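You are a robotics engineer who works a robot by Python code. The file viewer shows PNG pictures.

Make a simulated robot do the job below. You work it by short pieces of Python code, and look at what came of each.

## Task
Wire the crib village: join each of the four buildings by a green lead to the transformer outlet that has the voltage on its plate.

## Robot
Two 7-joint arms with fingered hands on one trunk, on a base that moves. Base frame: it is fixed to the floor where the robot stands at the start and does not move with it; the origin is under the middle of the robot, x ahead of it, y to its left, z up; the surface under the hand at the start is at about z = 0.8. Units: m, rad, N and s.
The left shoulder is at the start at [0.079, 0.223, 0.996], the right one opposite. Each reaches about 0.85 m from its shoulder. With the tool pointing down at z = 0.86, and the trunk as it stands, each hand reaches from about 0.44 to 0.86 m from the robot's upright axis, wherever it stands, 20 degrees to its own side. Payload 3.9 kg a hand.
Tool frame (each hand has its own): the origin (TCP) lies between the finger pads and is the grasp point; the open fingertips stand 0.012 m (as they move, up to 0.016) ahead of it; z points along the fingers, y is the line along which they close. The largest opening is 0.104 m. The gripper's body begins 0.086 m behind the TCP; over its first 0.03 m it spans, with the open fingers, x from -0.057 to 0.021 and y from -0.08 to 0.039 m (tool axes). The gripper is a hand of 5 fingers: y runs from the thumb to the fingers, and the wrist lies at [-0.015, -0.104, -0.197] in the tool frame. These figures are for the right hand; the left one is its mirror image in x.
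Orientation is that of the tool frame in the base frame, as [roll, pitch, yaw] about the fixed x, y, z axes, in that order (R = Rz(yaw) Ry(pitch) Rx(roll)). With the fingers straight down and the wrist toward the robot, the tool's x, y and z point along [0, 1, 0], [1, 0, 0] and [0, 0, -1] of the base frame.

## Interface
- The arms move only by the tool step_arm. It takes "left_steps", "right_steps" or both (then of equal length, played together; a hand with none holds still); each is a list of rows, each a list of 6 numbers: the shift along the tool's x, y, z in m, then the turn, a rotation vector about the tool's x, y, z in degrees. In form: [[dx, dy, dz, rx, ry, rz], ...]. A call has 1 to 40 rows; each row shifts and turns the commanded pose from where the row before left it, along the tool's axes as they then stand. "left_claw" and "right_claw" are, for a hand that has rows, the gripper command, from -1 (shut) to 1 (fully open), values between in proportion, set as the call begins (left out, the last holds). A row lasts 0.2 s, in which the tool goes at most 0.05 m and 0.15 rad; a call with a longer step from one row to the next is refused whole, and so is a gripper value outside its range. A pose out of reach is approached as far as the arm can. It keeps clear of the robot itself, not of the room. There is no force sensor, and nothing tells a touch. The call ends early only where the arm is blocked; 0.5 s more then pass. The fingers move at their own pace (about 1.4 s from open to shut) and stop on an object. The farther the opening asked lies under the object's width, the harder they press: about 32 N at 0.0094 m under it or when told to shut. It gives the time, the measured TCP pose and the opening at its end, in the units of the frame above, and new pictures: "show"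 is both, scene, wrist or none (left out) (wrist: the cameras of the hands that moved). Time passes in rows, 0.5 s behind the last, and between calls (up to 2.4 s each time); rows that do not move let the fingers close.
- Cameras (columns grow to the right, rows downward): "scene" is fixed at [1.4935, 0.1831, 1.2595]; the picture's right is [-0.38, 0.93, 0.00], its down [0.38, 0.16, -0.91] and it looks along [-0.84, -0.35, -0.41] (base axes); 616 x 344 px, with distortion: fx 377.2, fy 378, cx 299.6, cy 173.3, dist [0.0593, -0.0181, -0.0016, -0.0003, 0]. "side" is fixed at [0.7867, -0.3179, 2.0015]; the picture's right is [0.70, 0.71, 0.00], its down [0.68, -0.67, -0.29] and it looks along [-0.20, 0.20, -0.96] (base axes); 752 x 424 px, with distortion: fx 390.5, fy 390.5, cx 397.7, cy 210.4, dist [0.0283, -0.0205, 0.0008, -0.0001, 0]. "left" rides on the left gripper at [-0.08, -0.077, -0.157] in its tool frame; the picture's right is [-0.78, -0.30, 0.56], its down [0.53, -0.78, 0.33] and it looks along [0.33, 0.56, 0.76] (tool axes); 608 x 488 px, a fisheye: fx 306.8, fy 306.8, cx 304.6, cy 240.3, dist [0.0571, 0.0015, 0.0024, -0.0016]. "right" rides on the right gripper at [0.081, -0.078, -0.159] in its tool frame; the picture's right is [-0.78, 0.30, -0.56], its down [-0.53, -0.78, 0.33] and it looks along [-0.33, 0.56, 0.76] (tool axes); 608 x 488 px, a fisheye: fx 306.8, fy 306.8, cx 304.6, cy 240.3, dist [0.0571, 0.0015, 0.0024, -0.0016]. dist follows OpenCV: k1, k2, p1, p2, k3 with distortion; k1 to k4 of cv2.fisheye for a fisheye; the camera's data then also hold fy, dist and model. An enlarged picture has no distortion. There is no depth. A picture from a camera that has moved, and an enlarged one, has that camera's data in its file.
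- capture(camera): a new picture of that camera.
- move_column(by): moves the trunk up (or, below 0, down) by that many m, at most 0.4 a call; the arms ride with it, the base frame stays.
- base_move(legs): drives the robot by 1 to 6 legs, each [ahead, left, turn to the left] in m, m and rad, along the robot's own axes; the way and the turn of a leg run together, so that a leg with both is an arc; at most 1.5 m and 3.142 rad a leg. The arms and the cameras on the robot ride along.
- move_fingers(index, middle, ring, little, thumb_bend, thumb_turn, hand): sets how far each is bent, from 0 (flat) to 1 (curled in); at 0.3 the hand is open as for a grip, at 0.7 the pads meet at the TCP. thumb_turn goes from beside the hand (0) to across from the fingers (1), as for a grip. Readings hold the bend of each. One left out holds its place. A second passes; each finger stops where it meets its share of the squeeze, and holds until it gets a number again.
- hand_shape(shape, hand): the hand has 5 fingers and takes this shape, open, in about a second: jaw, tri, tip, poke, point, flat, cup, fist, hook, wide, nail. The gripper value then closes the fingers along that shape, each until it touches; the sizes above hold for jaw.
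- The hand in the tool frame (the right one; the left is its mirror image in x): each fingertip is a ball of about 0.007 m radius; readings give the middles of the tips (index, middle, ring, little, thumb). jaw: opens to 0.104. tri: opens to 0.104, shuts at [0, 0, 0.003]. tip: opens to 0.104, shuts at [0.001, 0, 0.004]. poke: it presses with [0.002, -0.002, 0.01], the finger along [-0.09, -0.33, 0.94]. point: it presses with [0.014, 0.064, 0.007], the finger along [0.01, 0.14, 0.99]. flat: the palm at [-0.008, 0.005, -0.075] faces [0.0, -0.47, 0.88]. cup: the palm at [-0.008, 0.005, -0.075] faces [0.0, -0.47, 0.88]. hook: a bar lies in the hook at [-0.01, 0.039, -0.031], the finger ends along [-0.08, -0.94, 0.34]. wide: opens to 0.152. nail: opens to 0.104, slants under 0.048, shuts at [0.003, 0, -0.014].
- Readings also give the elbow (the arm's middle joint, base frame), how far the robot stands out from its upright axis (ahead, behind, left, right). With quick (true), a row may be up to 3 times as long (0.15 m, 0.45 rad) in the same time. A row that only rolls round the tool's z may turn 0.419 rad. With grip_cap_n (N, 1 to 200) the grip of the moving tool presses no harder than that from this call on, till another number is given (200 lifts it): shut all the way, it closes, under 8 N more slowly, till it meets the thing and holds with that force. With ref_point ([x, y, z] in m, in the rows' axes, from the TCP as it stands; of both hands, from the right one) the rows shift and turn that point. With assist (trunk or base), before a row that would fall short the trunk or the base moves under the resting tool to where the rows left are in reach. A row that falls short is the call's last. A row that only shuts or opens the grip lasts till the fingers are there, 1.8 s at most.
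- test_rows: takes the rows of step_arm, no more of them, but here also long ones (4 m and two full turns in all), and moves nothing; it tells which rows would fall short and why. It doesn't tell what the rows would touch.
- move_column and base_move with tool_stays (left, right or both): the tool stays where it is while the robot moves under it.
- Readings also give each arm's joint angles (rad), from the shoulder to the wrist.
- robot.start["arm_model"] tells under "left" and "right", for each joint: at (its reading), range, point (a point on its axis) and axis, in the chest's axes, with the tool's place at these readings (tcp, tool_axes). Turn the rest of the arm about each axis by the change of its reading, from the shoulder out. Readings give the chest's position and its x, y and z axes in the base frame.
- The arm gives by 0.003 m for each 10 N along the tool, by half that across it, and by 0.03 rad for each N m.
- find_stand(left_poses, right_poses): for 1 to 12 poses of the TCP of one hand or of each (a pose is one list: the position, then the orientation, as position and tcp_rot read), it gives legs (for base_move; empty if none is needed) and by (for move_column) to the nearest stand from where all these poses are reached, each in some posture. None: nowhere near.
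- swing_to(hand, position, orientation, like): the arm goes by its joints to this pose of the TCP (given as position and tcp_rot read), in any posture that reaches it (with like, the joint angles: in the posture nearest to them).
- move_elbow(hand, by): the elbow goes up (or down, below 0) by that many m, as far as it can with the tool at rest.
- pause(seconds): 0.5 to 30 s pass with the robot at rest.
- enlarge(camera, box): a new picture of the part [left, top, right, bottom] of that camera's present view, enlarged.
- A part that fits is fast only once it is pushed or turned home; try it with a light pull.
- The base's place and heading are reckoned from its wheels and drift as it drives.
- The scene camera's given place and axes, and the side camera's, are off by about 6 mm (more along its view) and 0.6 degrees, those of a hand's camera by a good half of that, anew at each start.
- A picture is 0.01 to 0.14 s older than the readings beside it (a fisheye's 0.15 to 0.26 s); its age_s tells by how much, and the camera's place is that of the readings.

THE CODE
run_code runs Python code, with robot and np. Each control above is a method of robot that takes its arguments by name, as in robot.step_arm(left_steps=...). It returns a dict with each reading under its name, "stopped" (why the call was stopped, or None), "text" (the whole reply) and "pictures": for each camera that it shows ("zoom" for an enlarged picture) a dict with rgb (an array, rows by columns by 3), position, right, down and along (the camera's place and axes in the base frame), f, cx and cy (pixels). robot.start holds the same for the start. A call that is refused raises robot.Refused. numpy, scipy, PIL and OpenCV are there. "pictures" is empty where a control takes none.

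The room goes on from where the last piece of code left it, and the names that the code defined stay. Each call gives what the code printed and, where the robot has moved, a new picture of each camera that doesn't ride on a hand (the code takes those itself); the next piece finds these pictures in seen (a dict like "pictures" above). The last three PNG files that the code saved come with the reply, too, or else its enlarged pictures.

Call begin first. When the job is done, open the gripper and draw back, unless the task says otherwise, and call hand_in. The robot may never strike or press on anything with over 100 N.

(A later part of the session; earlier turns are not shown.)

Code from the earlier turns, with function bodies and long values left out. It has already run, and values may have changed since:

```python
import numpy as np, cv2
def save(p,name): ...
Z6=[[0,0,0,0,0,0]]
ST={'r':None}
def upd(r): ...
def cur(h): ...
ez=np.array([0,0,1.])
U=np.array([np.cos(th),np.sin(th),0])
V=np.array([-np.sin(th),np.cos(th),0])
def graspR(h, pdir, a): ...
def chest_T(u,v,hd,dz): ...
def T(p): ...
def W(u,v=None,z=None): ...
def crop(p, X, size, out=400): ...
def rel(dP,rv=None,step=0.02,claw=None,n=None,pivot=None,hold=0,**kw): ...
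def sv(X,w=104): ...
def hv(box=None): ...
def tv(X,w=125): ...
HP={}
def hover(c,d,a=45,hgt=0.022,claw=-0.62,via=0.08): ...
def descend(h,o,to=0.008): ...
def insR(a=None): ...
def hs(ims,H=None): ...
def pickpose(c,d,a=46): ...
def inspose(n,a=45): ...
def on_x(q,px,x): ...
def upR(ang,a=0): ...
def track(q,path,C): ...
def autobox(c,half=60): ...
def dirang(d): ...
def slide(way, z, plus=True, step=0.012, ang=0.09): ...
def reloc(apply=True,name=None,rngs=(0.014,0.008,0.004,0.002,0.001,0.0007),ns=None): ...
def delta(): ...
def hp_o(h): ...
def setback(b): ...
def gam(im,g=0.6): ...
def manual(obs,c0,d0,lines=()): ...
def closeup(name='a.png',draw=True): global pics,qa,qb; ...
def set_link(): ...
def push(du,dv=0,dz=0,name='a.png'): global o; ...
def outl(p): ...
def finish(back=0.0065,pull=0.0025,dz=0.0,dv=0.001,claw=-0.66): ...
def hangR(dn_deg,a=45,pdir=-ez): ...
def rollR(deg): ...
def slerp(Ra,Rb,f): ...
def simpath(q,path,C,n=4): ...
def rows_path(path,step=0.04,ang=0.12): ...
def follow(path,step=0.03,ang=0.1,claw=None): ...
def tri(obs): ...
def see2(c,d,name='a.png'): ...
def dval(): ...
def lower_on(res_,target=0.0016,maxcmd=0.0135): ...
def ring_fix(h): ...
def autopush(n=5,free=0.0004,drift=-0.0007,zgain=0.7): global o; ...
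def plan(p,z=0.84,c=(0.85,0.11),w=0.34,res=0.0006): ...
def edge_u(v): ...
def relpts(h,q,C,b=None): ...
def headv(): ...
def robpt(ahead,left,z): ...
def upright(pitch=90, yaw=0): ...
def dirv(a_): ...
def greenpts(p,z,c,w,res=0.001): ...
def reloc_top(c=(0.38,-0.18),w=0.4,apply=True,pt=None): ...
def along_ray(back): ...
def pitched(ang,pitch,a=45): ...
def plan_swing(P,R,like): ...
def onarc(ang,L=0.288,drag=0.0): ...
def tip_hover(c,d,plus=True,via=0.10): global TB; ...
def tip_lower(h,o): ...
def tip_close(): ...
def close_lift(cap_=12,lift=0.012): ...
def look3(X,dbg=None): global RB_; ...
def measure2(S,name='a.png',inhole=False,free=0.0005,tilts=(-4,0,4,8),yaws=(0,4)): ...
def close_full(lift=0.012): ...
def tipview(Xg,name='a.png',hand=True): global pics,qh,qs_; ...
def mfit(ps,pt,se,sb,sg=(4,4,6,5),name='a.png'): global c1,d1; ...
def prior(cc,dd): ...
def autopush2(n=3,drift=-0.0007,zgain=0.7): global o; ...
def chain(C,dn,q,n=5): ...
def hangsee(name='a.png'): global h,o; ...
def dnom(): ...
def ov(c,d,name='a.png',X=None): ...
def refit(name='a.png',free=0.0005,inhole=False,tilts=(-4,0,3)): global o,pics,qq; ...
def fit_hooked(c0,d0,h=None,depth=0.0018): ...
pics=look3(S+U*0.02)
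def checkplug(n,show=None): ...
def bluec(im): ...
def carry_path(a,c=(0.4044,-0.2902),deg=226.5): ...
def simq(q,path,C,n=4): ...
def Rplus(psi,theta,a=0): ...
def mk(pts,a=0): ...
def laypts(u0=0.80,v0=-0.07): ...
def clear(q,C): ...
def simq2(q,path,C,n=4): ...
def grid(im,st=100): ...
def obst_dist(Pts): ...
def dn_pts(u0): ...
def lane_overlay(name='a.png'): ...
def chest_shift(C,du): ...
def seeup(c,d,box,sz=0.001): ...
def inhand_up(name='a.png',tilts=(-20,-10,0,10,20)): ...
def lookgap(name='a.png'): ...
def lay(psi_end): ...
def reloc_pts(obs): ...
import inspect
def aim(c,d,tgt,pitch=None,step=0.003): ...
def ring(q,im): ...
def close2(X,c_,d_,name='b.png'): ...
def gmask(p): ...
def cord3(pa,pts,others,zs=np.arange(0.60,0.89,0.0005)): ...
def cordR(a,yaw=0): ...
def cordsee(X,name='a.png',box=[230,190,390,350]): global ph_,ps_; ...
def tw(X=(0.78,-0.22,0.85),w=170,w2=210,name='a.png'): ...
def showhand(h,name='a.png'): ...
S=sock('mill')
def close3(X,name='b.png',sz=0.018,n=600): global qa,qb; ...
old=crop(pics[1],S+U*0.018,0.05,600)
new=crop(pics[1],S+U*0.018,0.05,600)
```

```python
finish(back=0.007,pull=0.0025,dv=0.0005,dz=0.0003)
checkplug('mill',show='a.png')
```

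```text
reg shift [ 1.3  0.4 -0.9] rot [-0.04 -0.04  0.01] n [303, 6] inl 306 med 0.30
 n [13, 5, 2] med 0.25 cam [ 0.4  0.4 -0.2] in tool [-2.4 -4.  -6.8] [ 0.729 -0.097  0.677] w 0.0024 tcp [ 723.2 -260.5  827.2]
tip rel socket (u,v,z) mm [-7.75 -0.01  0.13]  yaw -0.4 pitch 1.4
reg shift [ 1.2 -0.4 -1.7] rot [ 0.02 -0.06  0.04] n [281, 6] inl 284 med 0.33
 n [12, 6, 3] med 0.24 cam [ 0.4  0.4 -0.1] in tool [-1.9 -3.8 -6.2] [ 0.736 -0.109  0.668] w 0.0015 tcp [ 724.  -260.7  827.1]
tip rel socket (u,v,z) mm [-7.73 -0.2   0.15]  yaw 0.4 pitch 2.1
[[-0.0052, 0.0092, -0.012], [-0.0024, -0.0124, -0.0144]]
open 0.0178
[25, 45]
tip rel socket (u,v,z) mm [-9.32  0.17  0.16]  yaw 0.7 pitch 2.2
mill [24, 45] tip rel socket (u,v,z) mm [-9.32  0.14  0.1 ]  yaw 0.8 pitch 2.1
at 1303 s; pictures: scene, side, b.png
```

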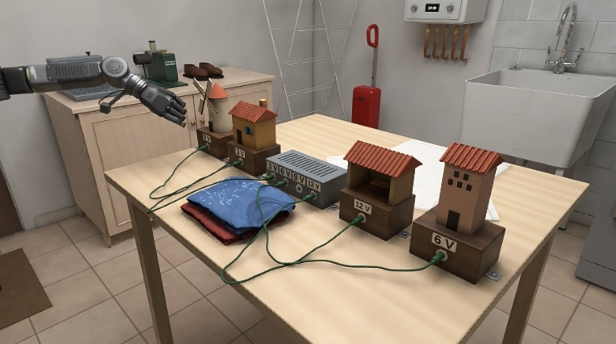

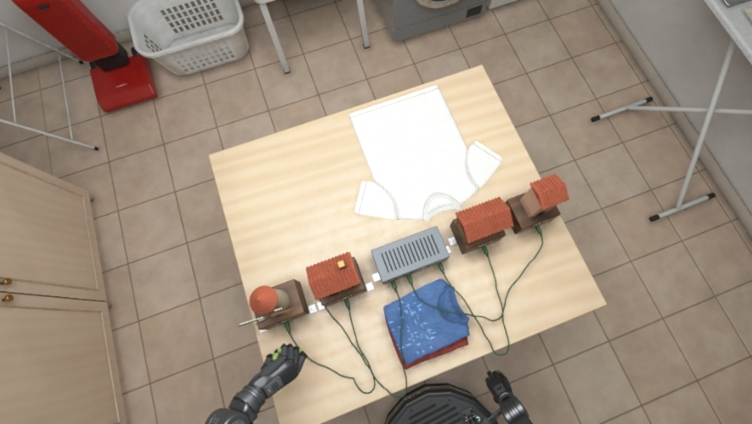

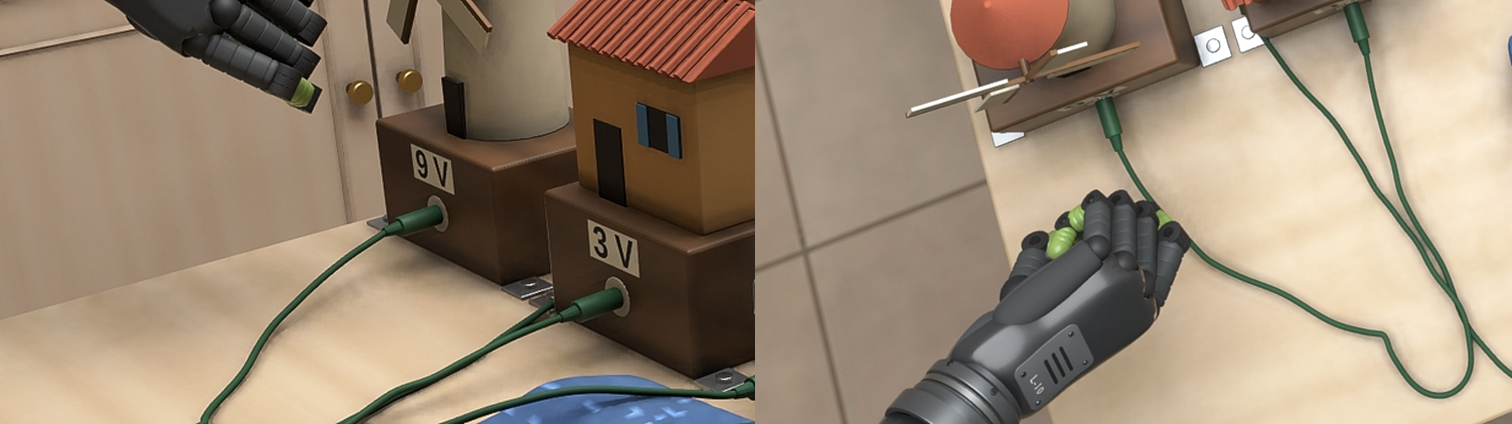

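```python
follow([((0.86,-0.20,0.97),cur('left')[1])])
ph_=hv(autobox(W(0.72,-0.14,0.81),70)); ph2=hv([200,0,560,360])
ps_=sv(W(0.84,-0.15,0.81),130); pt_=tv(W(0.80,-0.15,0.81),150)
hq=gam(ph_['rgb'],0.6)
save(hs([hq,ph2['rgb']],600),'a.png'); save(hs([ps_,pt_],500),'b.png')
```

```text
(0.86, -0.2, 0.97) err 1.6 [1.541, 1.112, -1.361, 1.904, 1.824, -0.74, -1.351] elbow [ 1.22 -0.5   1.09] w 0.0178
at 1304 s; pictures: scene, side, a.png, b.png
```

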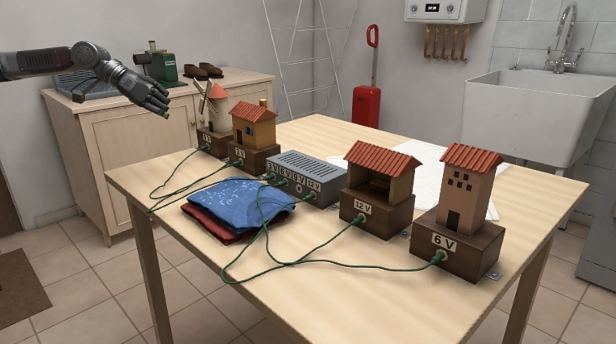

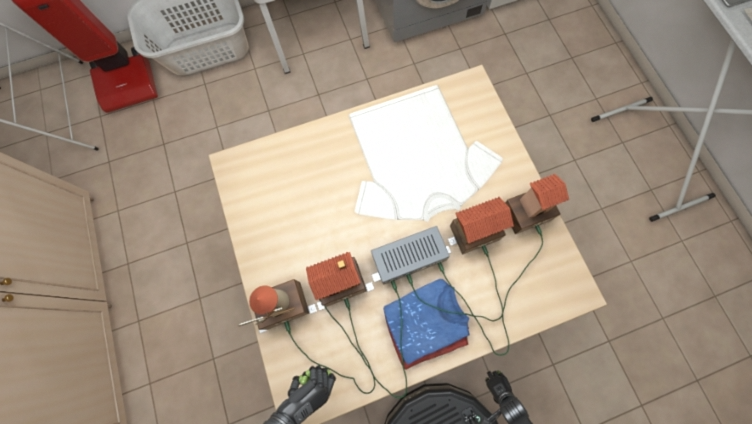

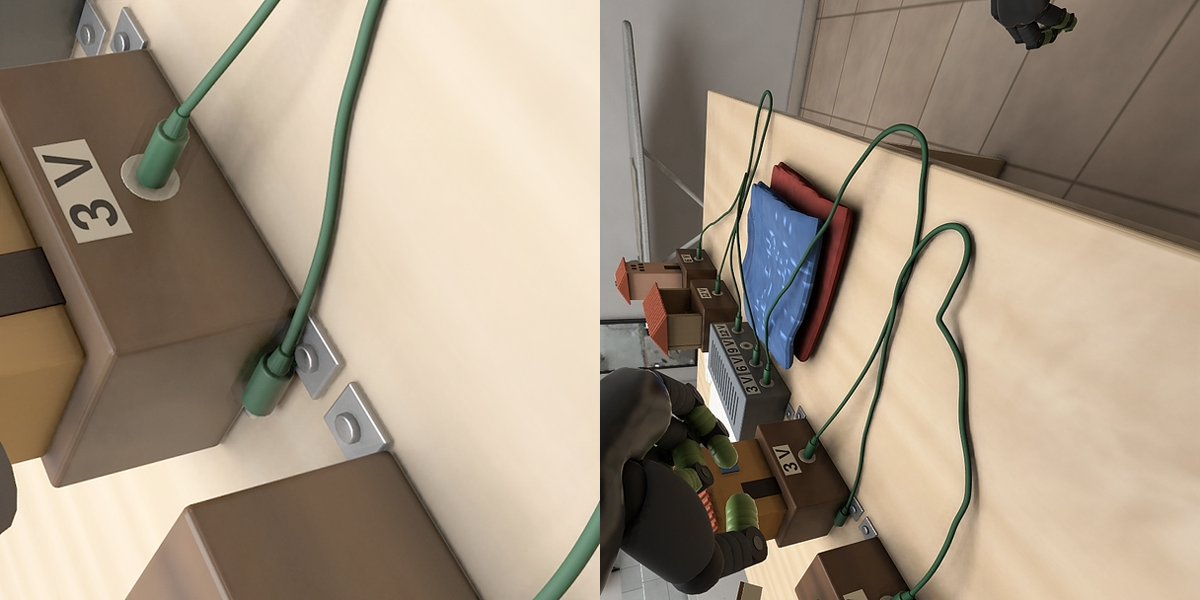

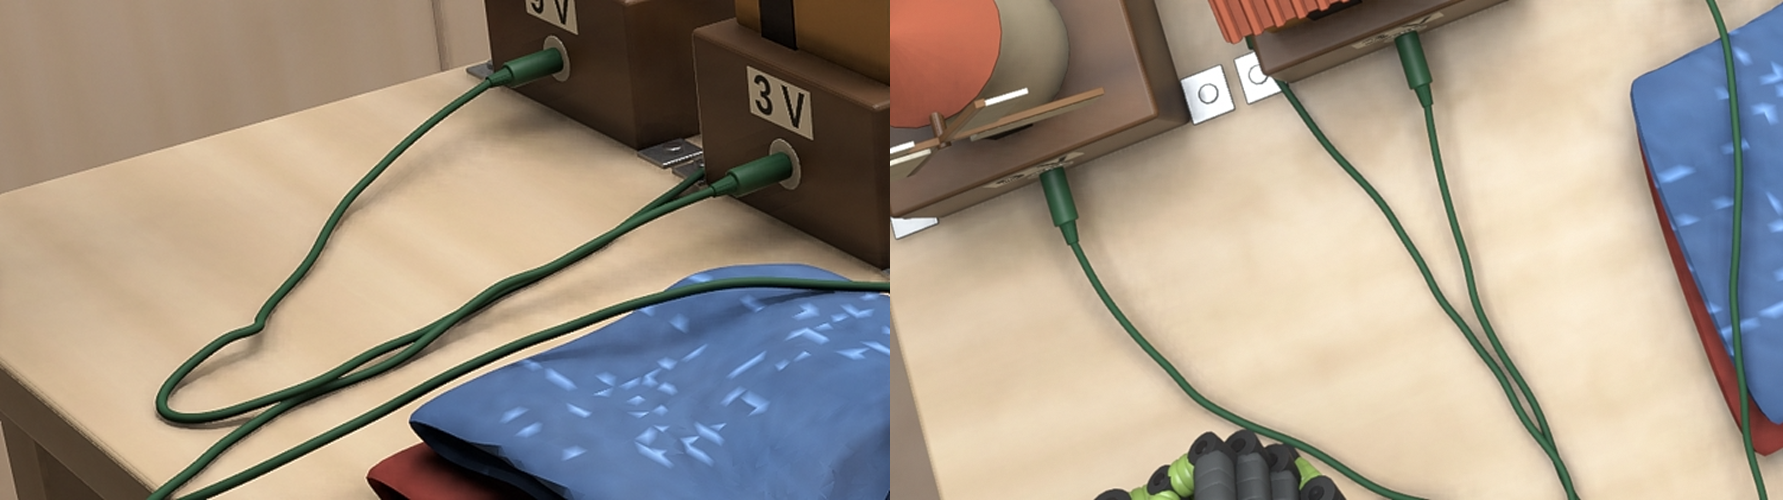

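```python
follow([((0.84,-0.30,0.99),cur('left')[1])])
pt_=tv(W(0.86,-0.13,0.81),125); ps_=sv(W(0.87,-0.14,0.81),110); ph_=hv([250,0,560,310])
sk=cv2.ximgproc.thinning(gmask(pt_)*255) if hasattr(cv2,'ximgproc') else None
save(pt_['rgb'],'a.png'); save(hs([ps_,ph_],500),'b.png'); print(pt_['rgb'].shape)
```

```text
(0.84, -0.3, 0.99) err 1.2 [1.527, 1.189, -1.271, 1.656, 2.103, -0.934, -1.717] elbow [ 1.24 -0.51  1.09] w 0.0178
(421, 752, 3)
at 1306 s; pictures: scene, side, a.png, b.png
```

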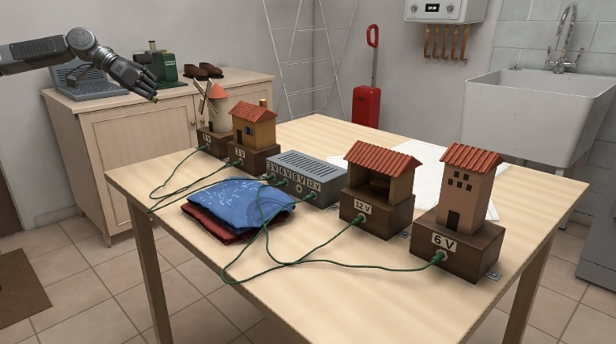

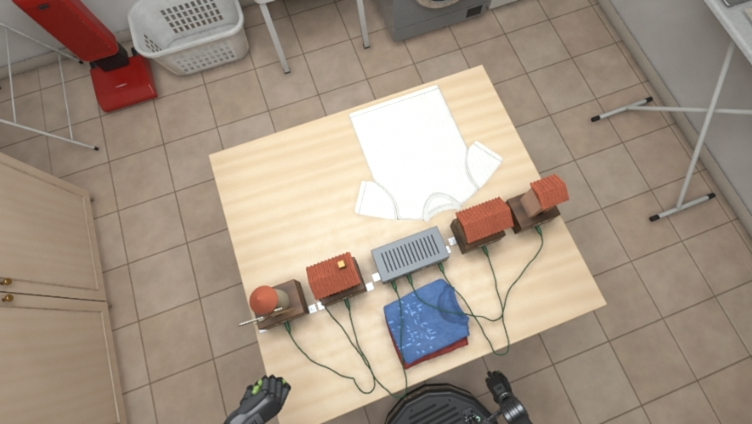

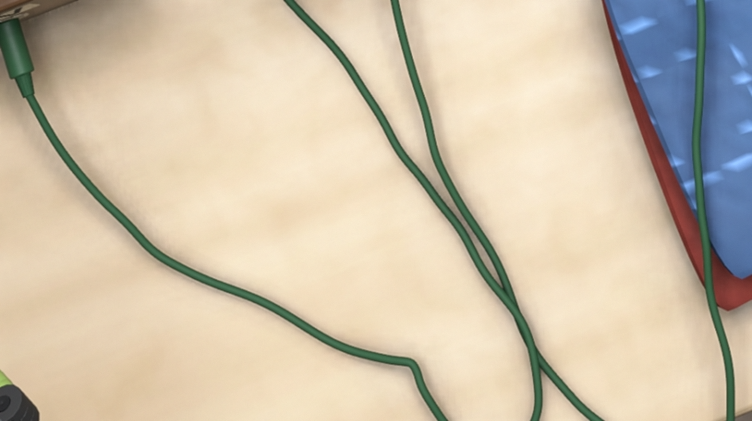

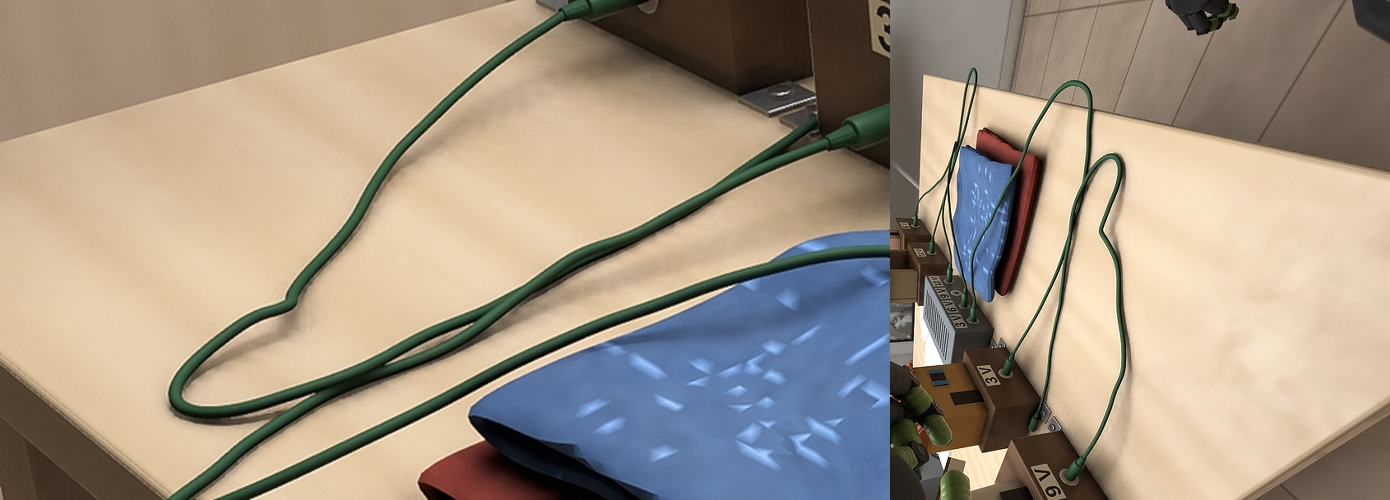

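```python
cord3(pt_,[(30,98),(45,125),(65,157),(95,192),(125,222),(160,255),(250,297),(350,350),(410,362),(428,395),(440,418),(537,405),(534,355),(510,305),(400,152),(330,45)],[ps_,ph_],zs=np.arange(0.798,0.84,0.0003))
```

```text
(30, 98) [(0.8292, [0.752, -0.264])] [[0.8288]]
(45, 125) [(0.8258, [0.766, -0.2616])] [[0.8247]]
(65, 157) [(0.822, [0.7829, -0.2578])] [[0.8212]]
(95, 192) [(0.8181, [0.8028, -0.25])] [[0.8164]]
(125, 222) [(0.8142, [0.8205, -0.2415])] [[0.8125]]
(160, 255) [(0.8098, [0.8403, -0.2314])] [[0.8071]]
(250, 297) [(0.8071, [0.873, -0.1979])] [[0.8049]]
(350, 350) [(0.8072, [0.9117, -0.1613])] [[0.8052]]
(410, 362) [(0.8152, [0.926, -0.1357])] [[0.8102, 0.8391]]
(428, 395) [(0.8138, [0.9425, -0.1327])] [[0.8084, 0.8373]]
(440, 418) [(0.811, [0.9539, -0.1311])] [[0.8073, 0.8387]]
(537, 405) [(0.8079, [0.965, -0.0876]), (0.8371, [0.9621, -0.0849])] [[0.8028, 0.8125]]
(534, 355) [(0.8057, [0.9445, -0.0818]), (0.8101, [0.9441, -0.0814])] [[0.8049]]
(510, 305) [(0.8046, [0.92, -0.0851]), (0.81, [0.9197, -0.0846])] [[0.8028, 0.8067]]
(400, 152) [(0.8064, [0.8369, -0.1111])] [[0.8028, 0.8259]]
(330, 45) [(0.8038, [0.7782, -0.1272])] [[0.8028]]
at 1306 s; pictures: none, as the robot has not moved
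```

```python
R0_=graspR('left',dirv(193),15)
pthA=[((0.80,-0.26,0.92),R0_),((0.778,-0.2595,0.85),R0_),((0.7745,-0.2598,0.818),R0_)]
pthB=[((0.79,-0.254,0.835),R0_),((0.82,-0.24,0.86),graspR('left',dirv(210),15)),((0.87,-0.21,0.90),cordR(15,-40)),((0.92,-0.17,0.94),cordR(35,-15)),((0.95,-0.18,0.98),cordR(50,0)),((0.96,-0.19,1.02),cordR(55,0))]
rows,ends=rows_path(pthA+pthB,0.05,0.15); t_=robot.test_rows(left_steps=rows)['text']; print(len(rows),ends,t_[:400])
if t_.startswith('every'):
    upd(robot.hand_shape(shape='tip',hand='left'))
    follow(pthA[:2],claw=-0.56); print(ST['r']['left_fingertips'])
    follow(pthA[2:],step=0.008); rel([0,0,0],hold=0)
    cordsee(W(0.7745,-0.2598,0.822))
```

```text
23 [5, 7, 8, 9, 11, 15, 19, 22, 23] left hand would fall short: row 21, 22, 23 (row 21: joint 4 at its end (1 is at the shoulder); short by 0.016 m and 0.105 rad; the last pose is in reach with the trunk moved by 0.1 m; with assist the robot looks for a place from which the rows are in reach)
left fingertips at the last pose, as now bent (base frame): [[0.79, -0.579, 1.043], [0.822, -0.605, 1.045], [0.824, -0.623, 1.047], [0.827, -0
at 1306 s; pictures: scene, side
```

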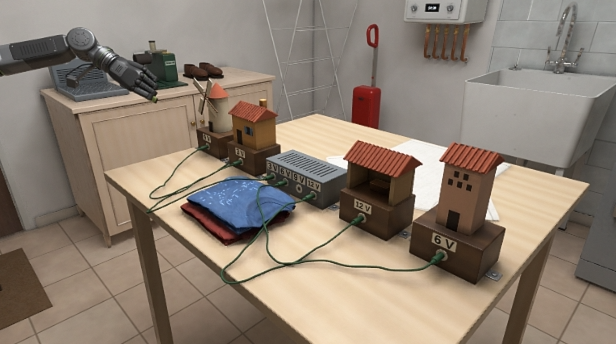

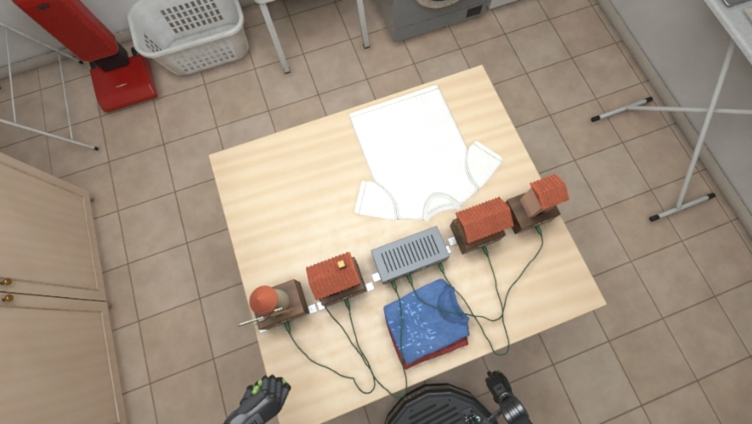

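```python
pthB=[((0.79,-0.254,0.835),R0_),((0.82,-0.24,0.86),graspR('left',dirv(210),15)),((0.86,-0.21,0.90),cordR(15,-40)),((0.89,-0.18,0.95),cordR(30,-25)),((0.895,-0.18,1.0),cordR(42,-15)),((0.895,-0.18,1.04),cordR(48,-10))]
rows,ends=rows_path(pthA+pthB,0.05,0.15); t_=robot.test_rows(left_steps=rows)['text']; print(len(rows),ends,t_[:400])
if t_.startswith('every'):
    upd(robot.hand_shape(shape='tip',hand='left'))
    follow(pthA[:2],claw=-0.56); print(ST['r']['left_fingertips'])
    follow(pthA[2:],step=0.008)
    cordsee(W(0.7745,-0.2598,0.822))
```

```text
21 [5, 7, 8, 9, 11, 15, 18, 20, 21] every row is in reach
left fingertips at the last pose, as now bent (base frame): [[0.731, -0.545, 1.062], [0.758, -0.575, 1.07], [0.757, -0.593, 1.073], [0.757, -0.606, 1.076], [0.752, -0.557, 1.038]]
(0.8, -0.26, 0.92) err 1.4 [1.616, 0.853, -1.456, 1.34, 1.937, -1.08, -1.117] elbow [ 1.14 -0.45  1.1 ] w 0.0206
(0.778, -0.2595, 0.85) err 1.1 [1.497, 0.77, -1.466, 1.183, 1.96, -1.002, -1.257] elbow [ 1.13 -0.44  1.07] w 0.0221
[[-0.0001, 0.0178, 0.0035], [0.0084, -0.0039, -0.0469], [0.0246, -0.007, -0.0559], [0.0361, -0.0078, -0.062], [0.0005, -0.0188, 0.0035]]
(0.7745, -0.2598, 0.818) err 0.5 [1.433, 0.74, -1.454, 1.134, 1.951, -0.967, -1.316] elbow [ 1.13 -0.43  1.05] w 0.0221
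[ 0.7741 -0.2597  0.8177] 0.0221 [[-0.0001, 0.0178, 0.0035], [0.0084, -0.0039, -0.0469], [0.0005, -0.0188, 0.0035]]
at 1312 s; pictures: scene, side, a.png
```

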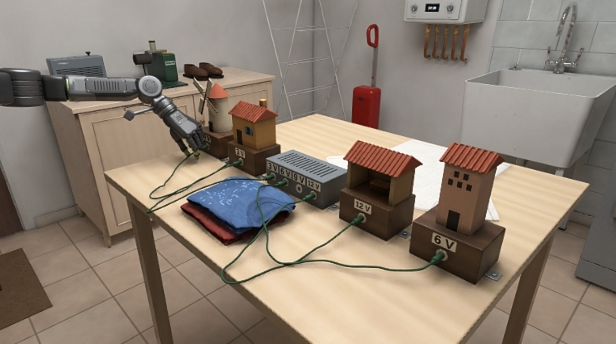

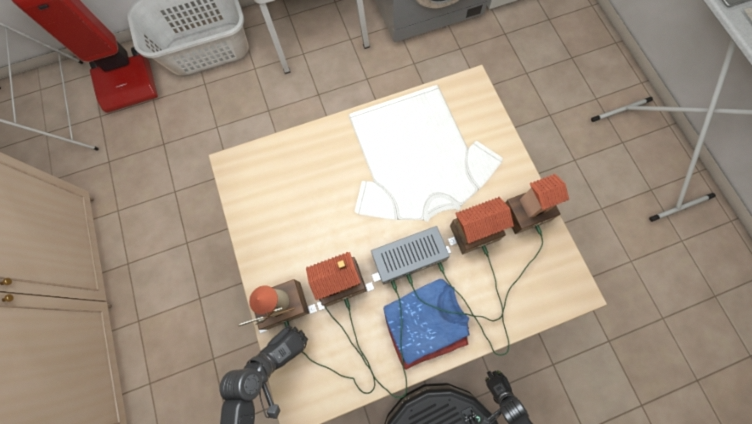

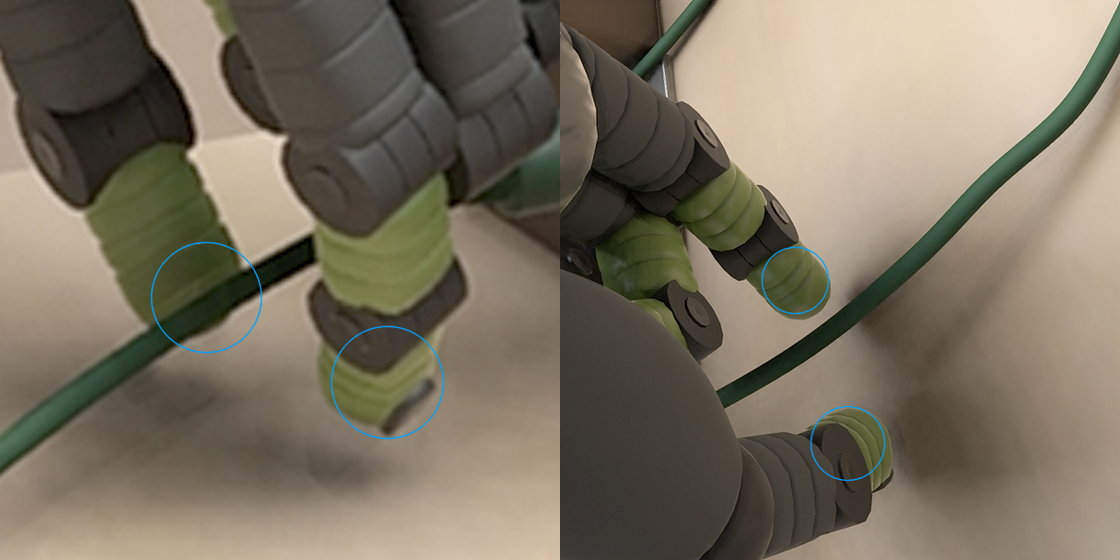

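```python
r=upd(robot.step_arm(left_steps=Z6,left_claw=-1,grip_cap_n=15)); print(r['left_grip_width'])
follow(pthB[:3],step=0.015)
save(hs([sv(W(0.82,-0.18,0.85),150),tv(W(0.80,-0.17,0.84),170)],500),'a.png'); save(hv([200,150,420,370])['rgb'],'b.png')
```

```text
0.0
(0.79, -0.254, 0.835) err 5.4 [1.475, 0.796, -1.492, 1.248, 1.937, -0.939, -1.232] elbow [ 1.13 -0.44  1.06] w 0.0
(0.82, -0.24, 0.86) err 6.1 [1.574, 0.93, -1.593, 1.614, 1.621, -0.787, -0.579] elbow [ 1.17 -0.47  1.09] w 0.0
(0.86, -0.21, 0.9) err 1.4 [1.583, 1.096, -1.588, 1.864, 1.508, -0.586, -0.014] elbow [ 1.21 -0.5   1.09] w 0.0
at 1318 s; pictures: scene, side, a.png, b.png
```

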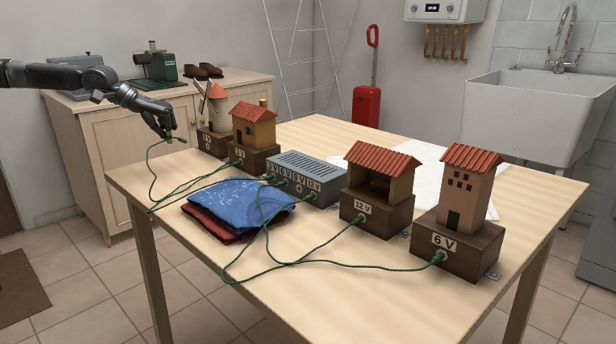

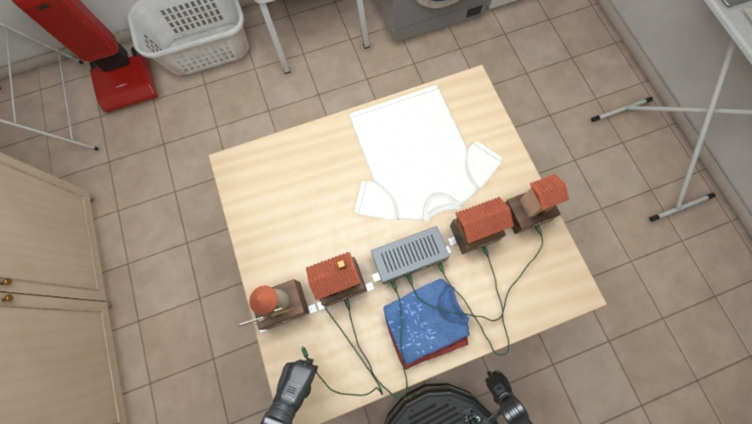

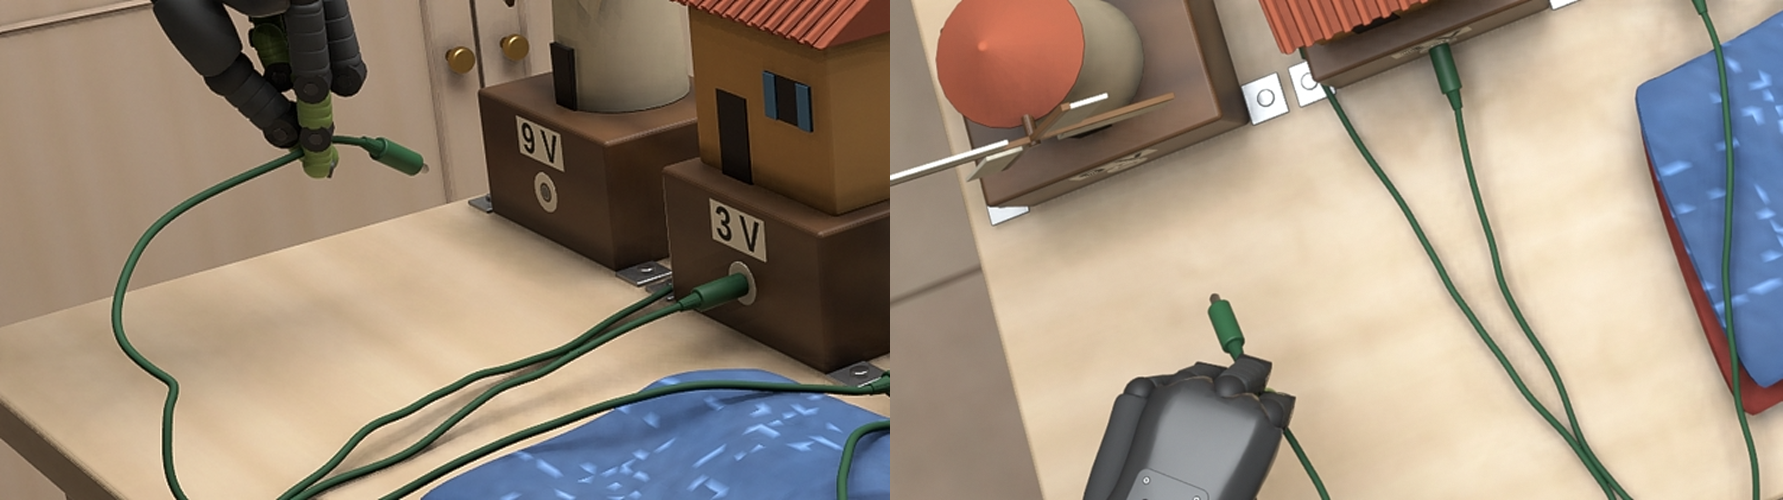

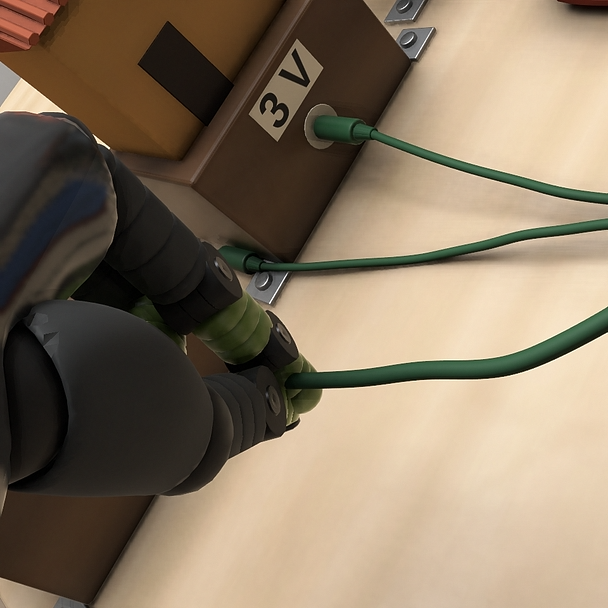

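```python
print(ST['r']['left_fingertips'], T(chest_T()[0]) if False else '')
def gR(p,a): return graspR('left',dirv(p),a)
for pth in ([((0.87,-0.21,1.0),gR(220,30)),((0.89,-0.20,1.15),gR(215,50)),((0.91,-0.2,1.28),gR(215,65)),((0.93,-0.2,1.37),gR(215,75))],
            [((0.87,-0.21,1.0),cordR(35,-40)),((0.89,-0.20,1.15),cordR(55,-40)),((0.91,-0.2,1.28),cordR(70,-40)),((0.93,-0.2,1.37),cordR(80,-40))],
            [((0.87,-0.21,1.0),gR(200,30)),((0.89,-0.20,1.15),gR(190,50)),((0.91,-0.2,1.28),gR(185,65)),((0.93,-0.2,1.37),gR(185,75))]):
    rows,ends=rows_path(pth,0.05,0.15); t_=robot.test_rows(left_steps=rows)['text']; print(len(rows),ends,t_[:260])
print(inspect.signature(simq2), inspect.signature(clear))
q=crop(sv(S),S,0.04,400); save(gam(q['rgb'],0.6),'a.png')
```

```text
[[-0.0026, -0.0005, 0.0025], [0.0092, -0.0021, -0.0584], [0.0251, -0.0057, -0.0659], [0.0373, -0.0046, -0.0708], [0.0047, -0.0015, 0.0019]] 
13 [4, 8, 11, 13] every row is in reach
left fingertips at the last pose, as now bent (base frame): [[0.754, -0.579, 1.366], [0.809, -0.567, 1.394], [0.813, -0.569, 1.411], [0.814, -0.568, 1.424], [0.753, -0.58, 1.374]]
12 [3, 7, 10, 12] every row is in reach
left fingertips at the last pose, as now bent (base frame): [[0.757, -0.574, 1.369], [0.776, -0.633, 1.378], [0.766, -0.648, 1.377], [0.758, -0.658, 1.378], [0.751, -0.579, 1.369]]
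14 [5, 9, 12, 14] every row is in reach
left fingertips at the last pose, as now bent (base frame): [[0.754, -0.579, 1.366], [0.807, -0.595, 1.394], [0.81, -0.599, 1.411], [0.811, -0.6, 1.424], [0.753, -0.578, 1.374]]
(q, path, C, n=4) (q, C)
at 1318 s; pictures: scene, side, a.png
```

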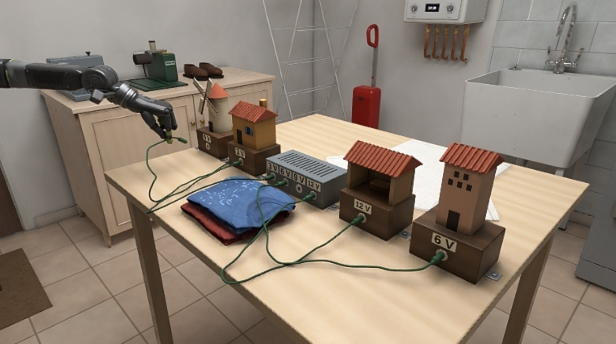

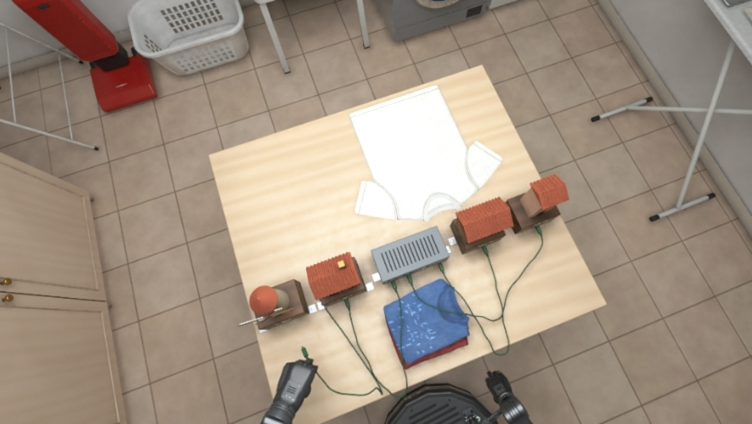

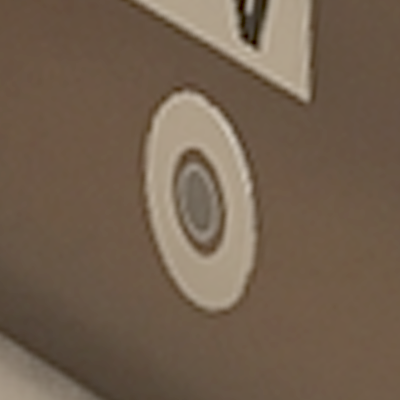

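```python
pthU=[((0.87,-0.21,1.0),gR(220,30)),((0.89,-0.20,1.15),gR(215,50)),((0.91,-0.2,1.25),gR(215,62))]
follow(pthU,step=0.02)
save(hs([sv(W(0.82,-0.18,1.0),330),sv(W(0.78,-0.15,0.84),120)],500),'a.png')
```

```text
(0.87, -0.21, 1.0) err 1.6 [1.861, 0.976, -1.574, 2.049, 1.166, -1.077, 0.08] elbow [ 1.18 -0.48  1.15] w 0.0
(0.89, -0.2, 1.15) err 0.8 [2.18, 0.937, -1.496, 2.119, 1.213, -1.25, -0.042] elbow [ 1.19 -0.47  1.21] w 0.0
(0.91, -0.2, 1.25) err 1.1 [2.356, 0.881, -1.426, 2.068, 1.244, -1.358, -0.159] elbow [ 1.2  -0.46  1.24] w 0.0
at 1324 s; pictures: scene, side, a.png
```

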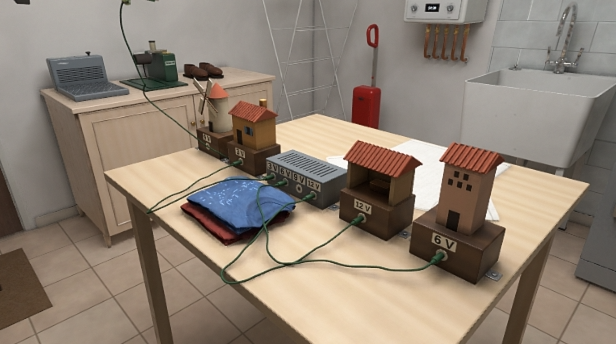

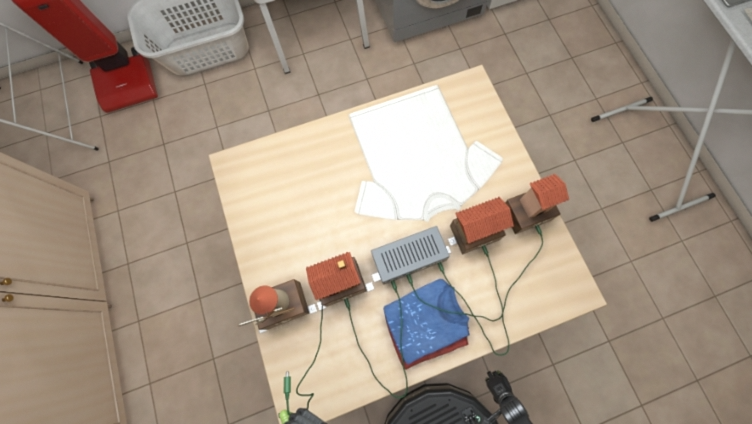

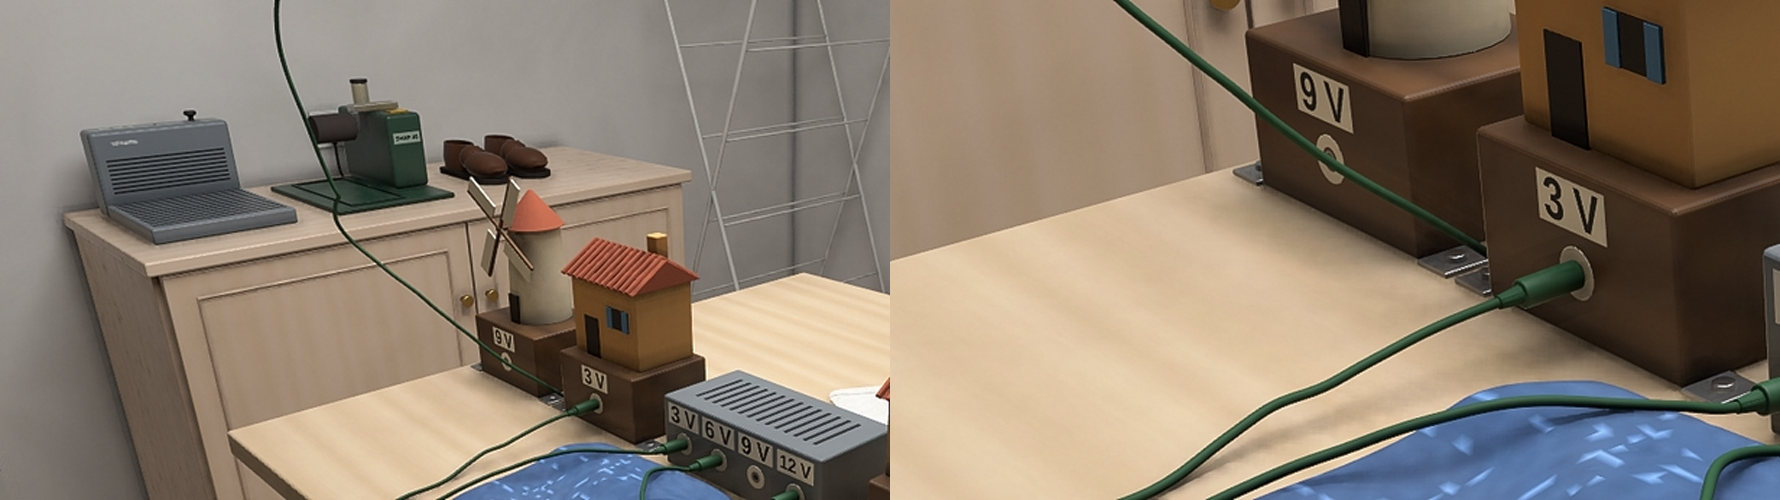

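```python
follow([((0.935,-0.205,1.30),gR(215,66))],step=0.008)
save(hs([sv(W(0.82,-0.18,1.0),330),sv(W(0.78,-0.15,0.84),120)],500),'a.png')
```

```text
(0.935, -0.205, 1.3) err 0.6 [2.44, 0.876, -1.365, 2.04, 1.297, -1.428, -0.236] elbow [ 1.22 -0.45  1.26] w 0.0
at 1327 s; pictures: scene, side, a.png
```

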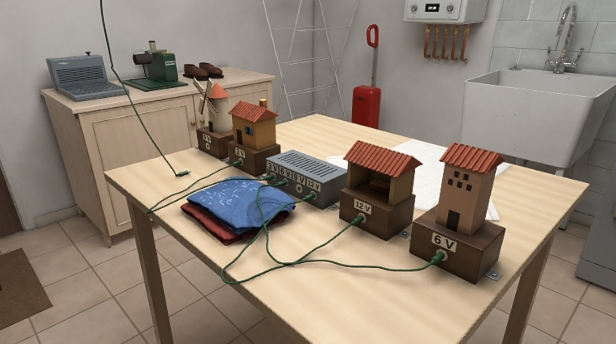

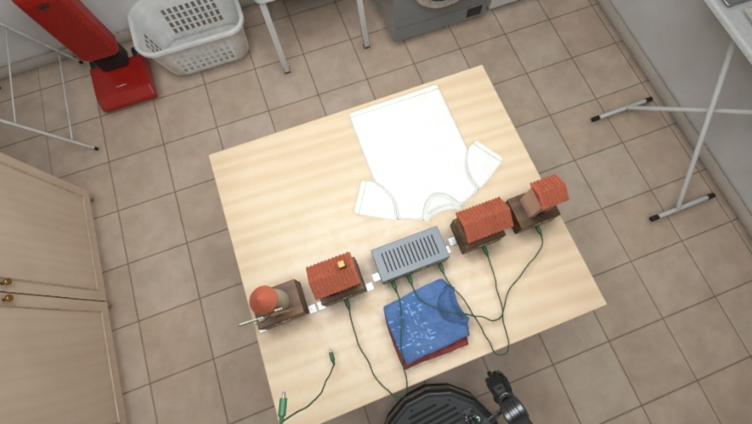

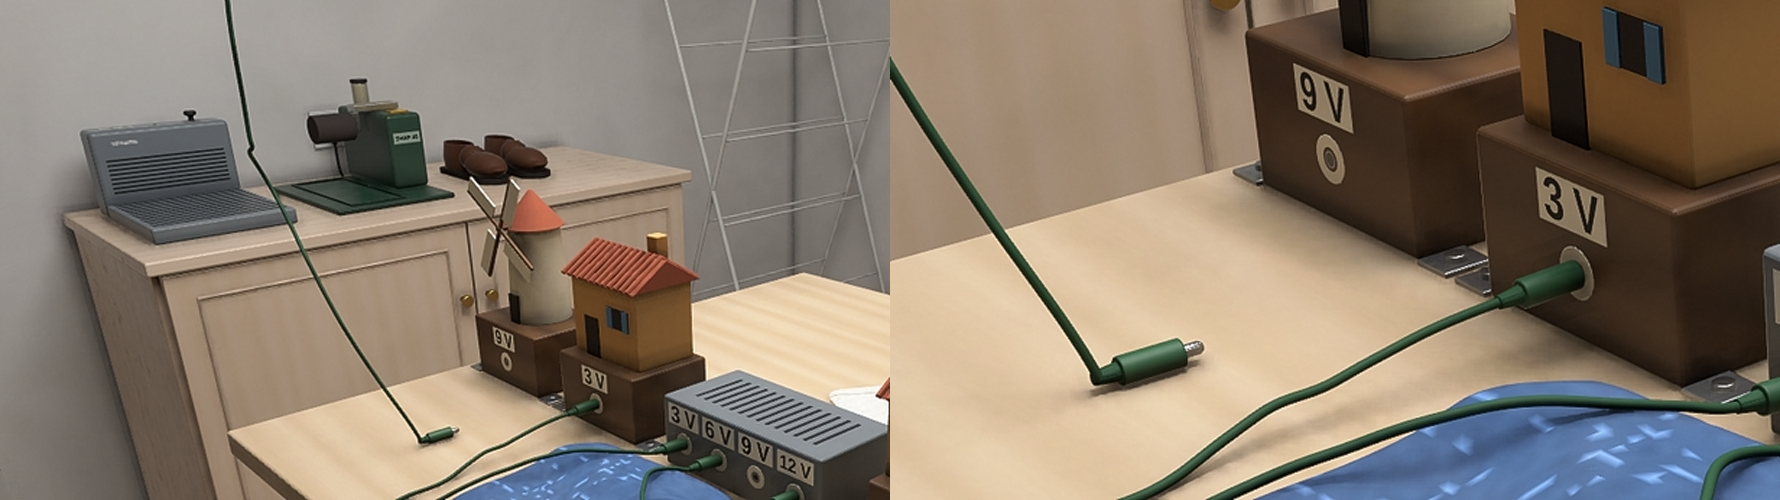

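```python
follow([((0.94,-0.23,1.2),gR(205,50)),((0.925,-0.25,1.08),gR(200,35))],step=0.015)
save(hs([sv(W(0.88,-0.18,0.95),280),tv(W(0.86,-0.2,0.85),200)],500),'a.png')
```

```text
(0.94, -0.23, 1.2) err 0.7 [2.246, 1.117, -1.351, 2.115, 1.545, -1.232, -0.386] elbow [ 1.24 -0.5   1.19] w 0.0
(0.925, -0.25, 1.08) err 2.1 [2.018, 1.229, -1.447, 2.087, 1.662, -1.066, -0.565] elbow [ 1.26 -0.51  1.15] w 0.0
at 1333 s; pictures: scene, side, a.png
```

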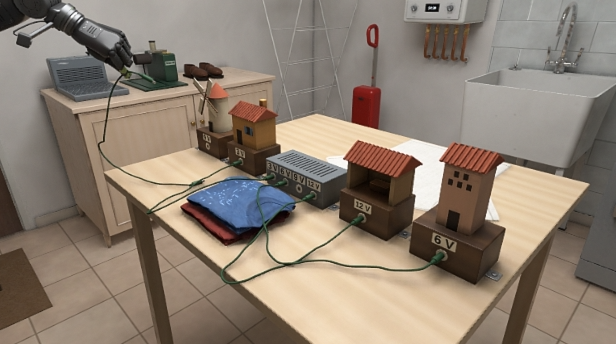

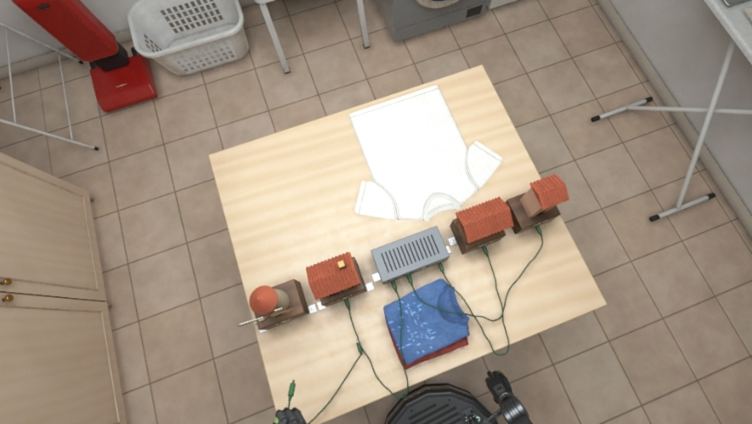

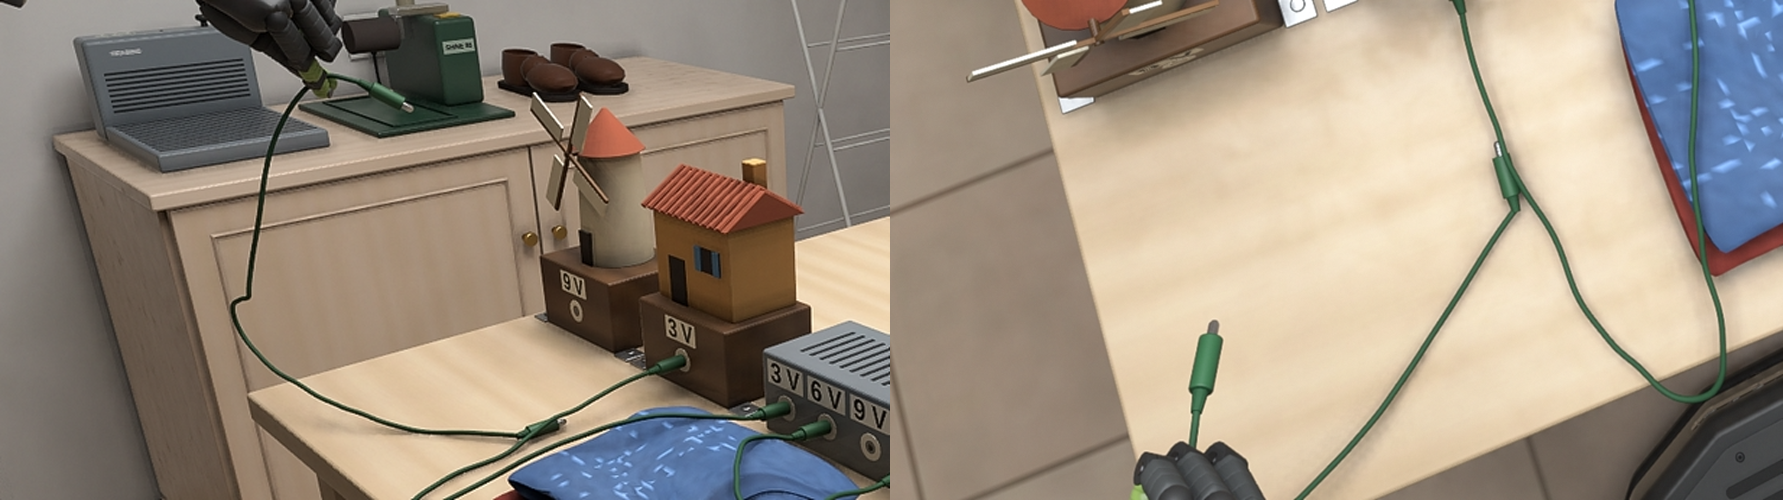

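```python
pth=[((0.87,-0.36,1.12),gR(225,35)),((0.82,-0.44,1.13),gR(240,35))]
rows,ends=rows_path(pth+[((0.79,-0.50,1.14),gR(245,35))],0.05,0.15); t_=robot.test_rows(left_steps=rows)['text']; print(t_[:200])
if t_.startswith('every'):
    follow(pth,step=0.012)
    save(hs([sv(W(0.88,-0.22,0.92),280),tv(W(0.84,-0.25,0.85),220)],500),'a.png')
```

```text
every row is in reach
left fingertips at the last pose, as now bent (base frame): [[0.517, -0.808, 1.134], [0.536, -0.792, 1.191], [0.531, -0.8, 1.207], [0.526, -0.804, 1.218], [0.512, -0.812, 1.14]]
(0.87, -0.36, 1.12) err 1.1 [2.075, 1.187, -1.464, 1.815, 1.471, -1.216, -0.393] elbow [ 1.25 -0.51  1.16] w 0.0
(0.82, -0.44, 1.13) err 0.8 [2.128, 1.079, -1.555, 1.51, 1.36, -1.239, -0.349] elbow [ 1.22 -0.49  1.17] w 0.0
at 1338 s; pictures: scene, side, a.png
```

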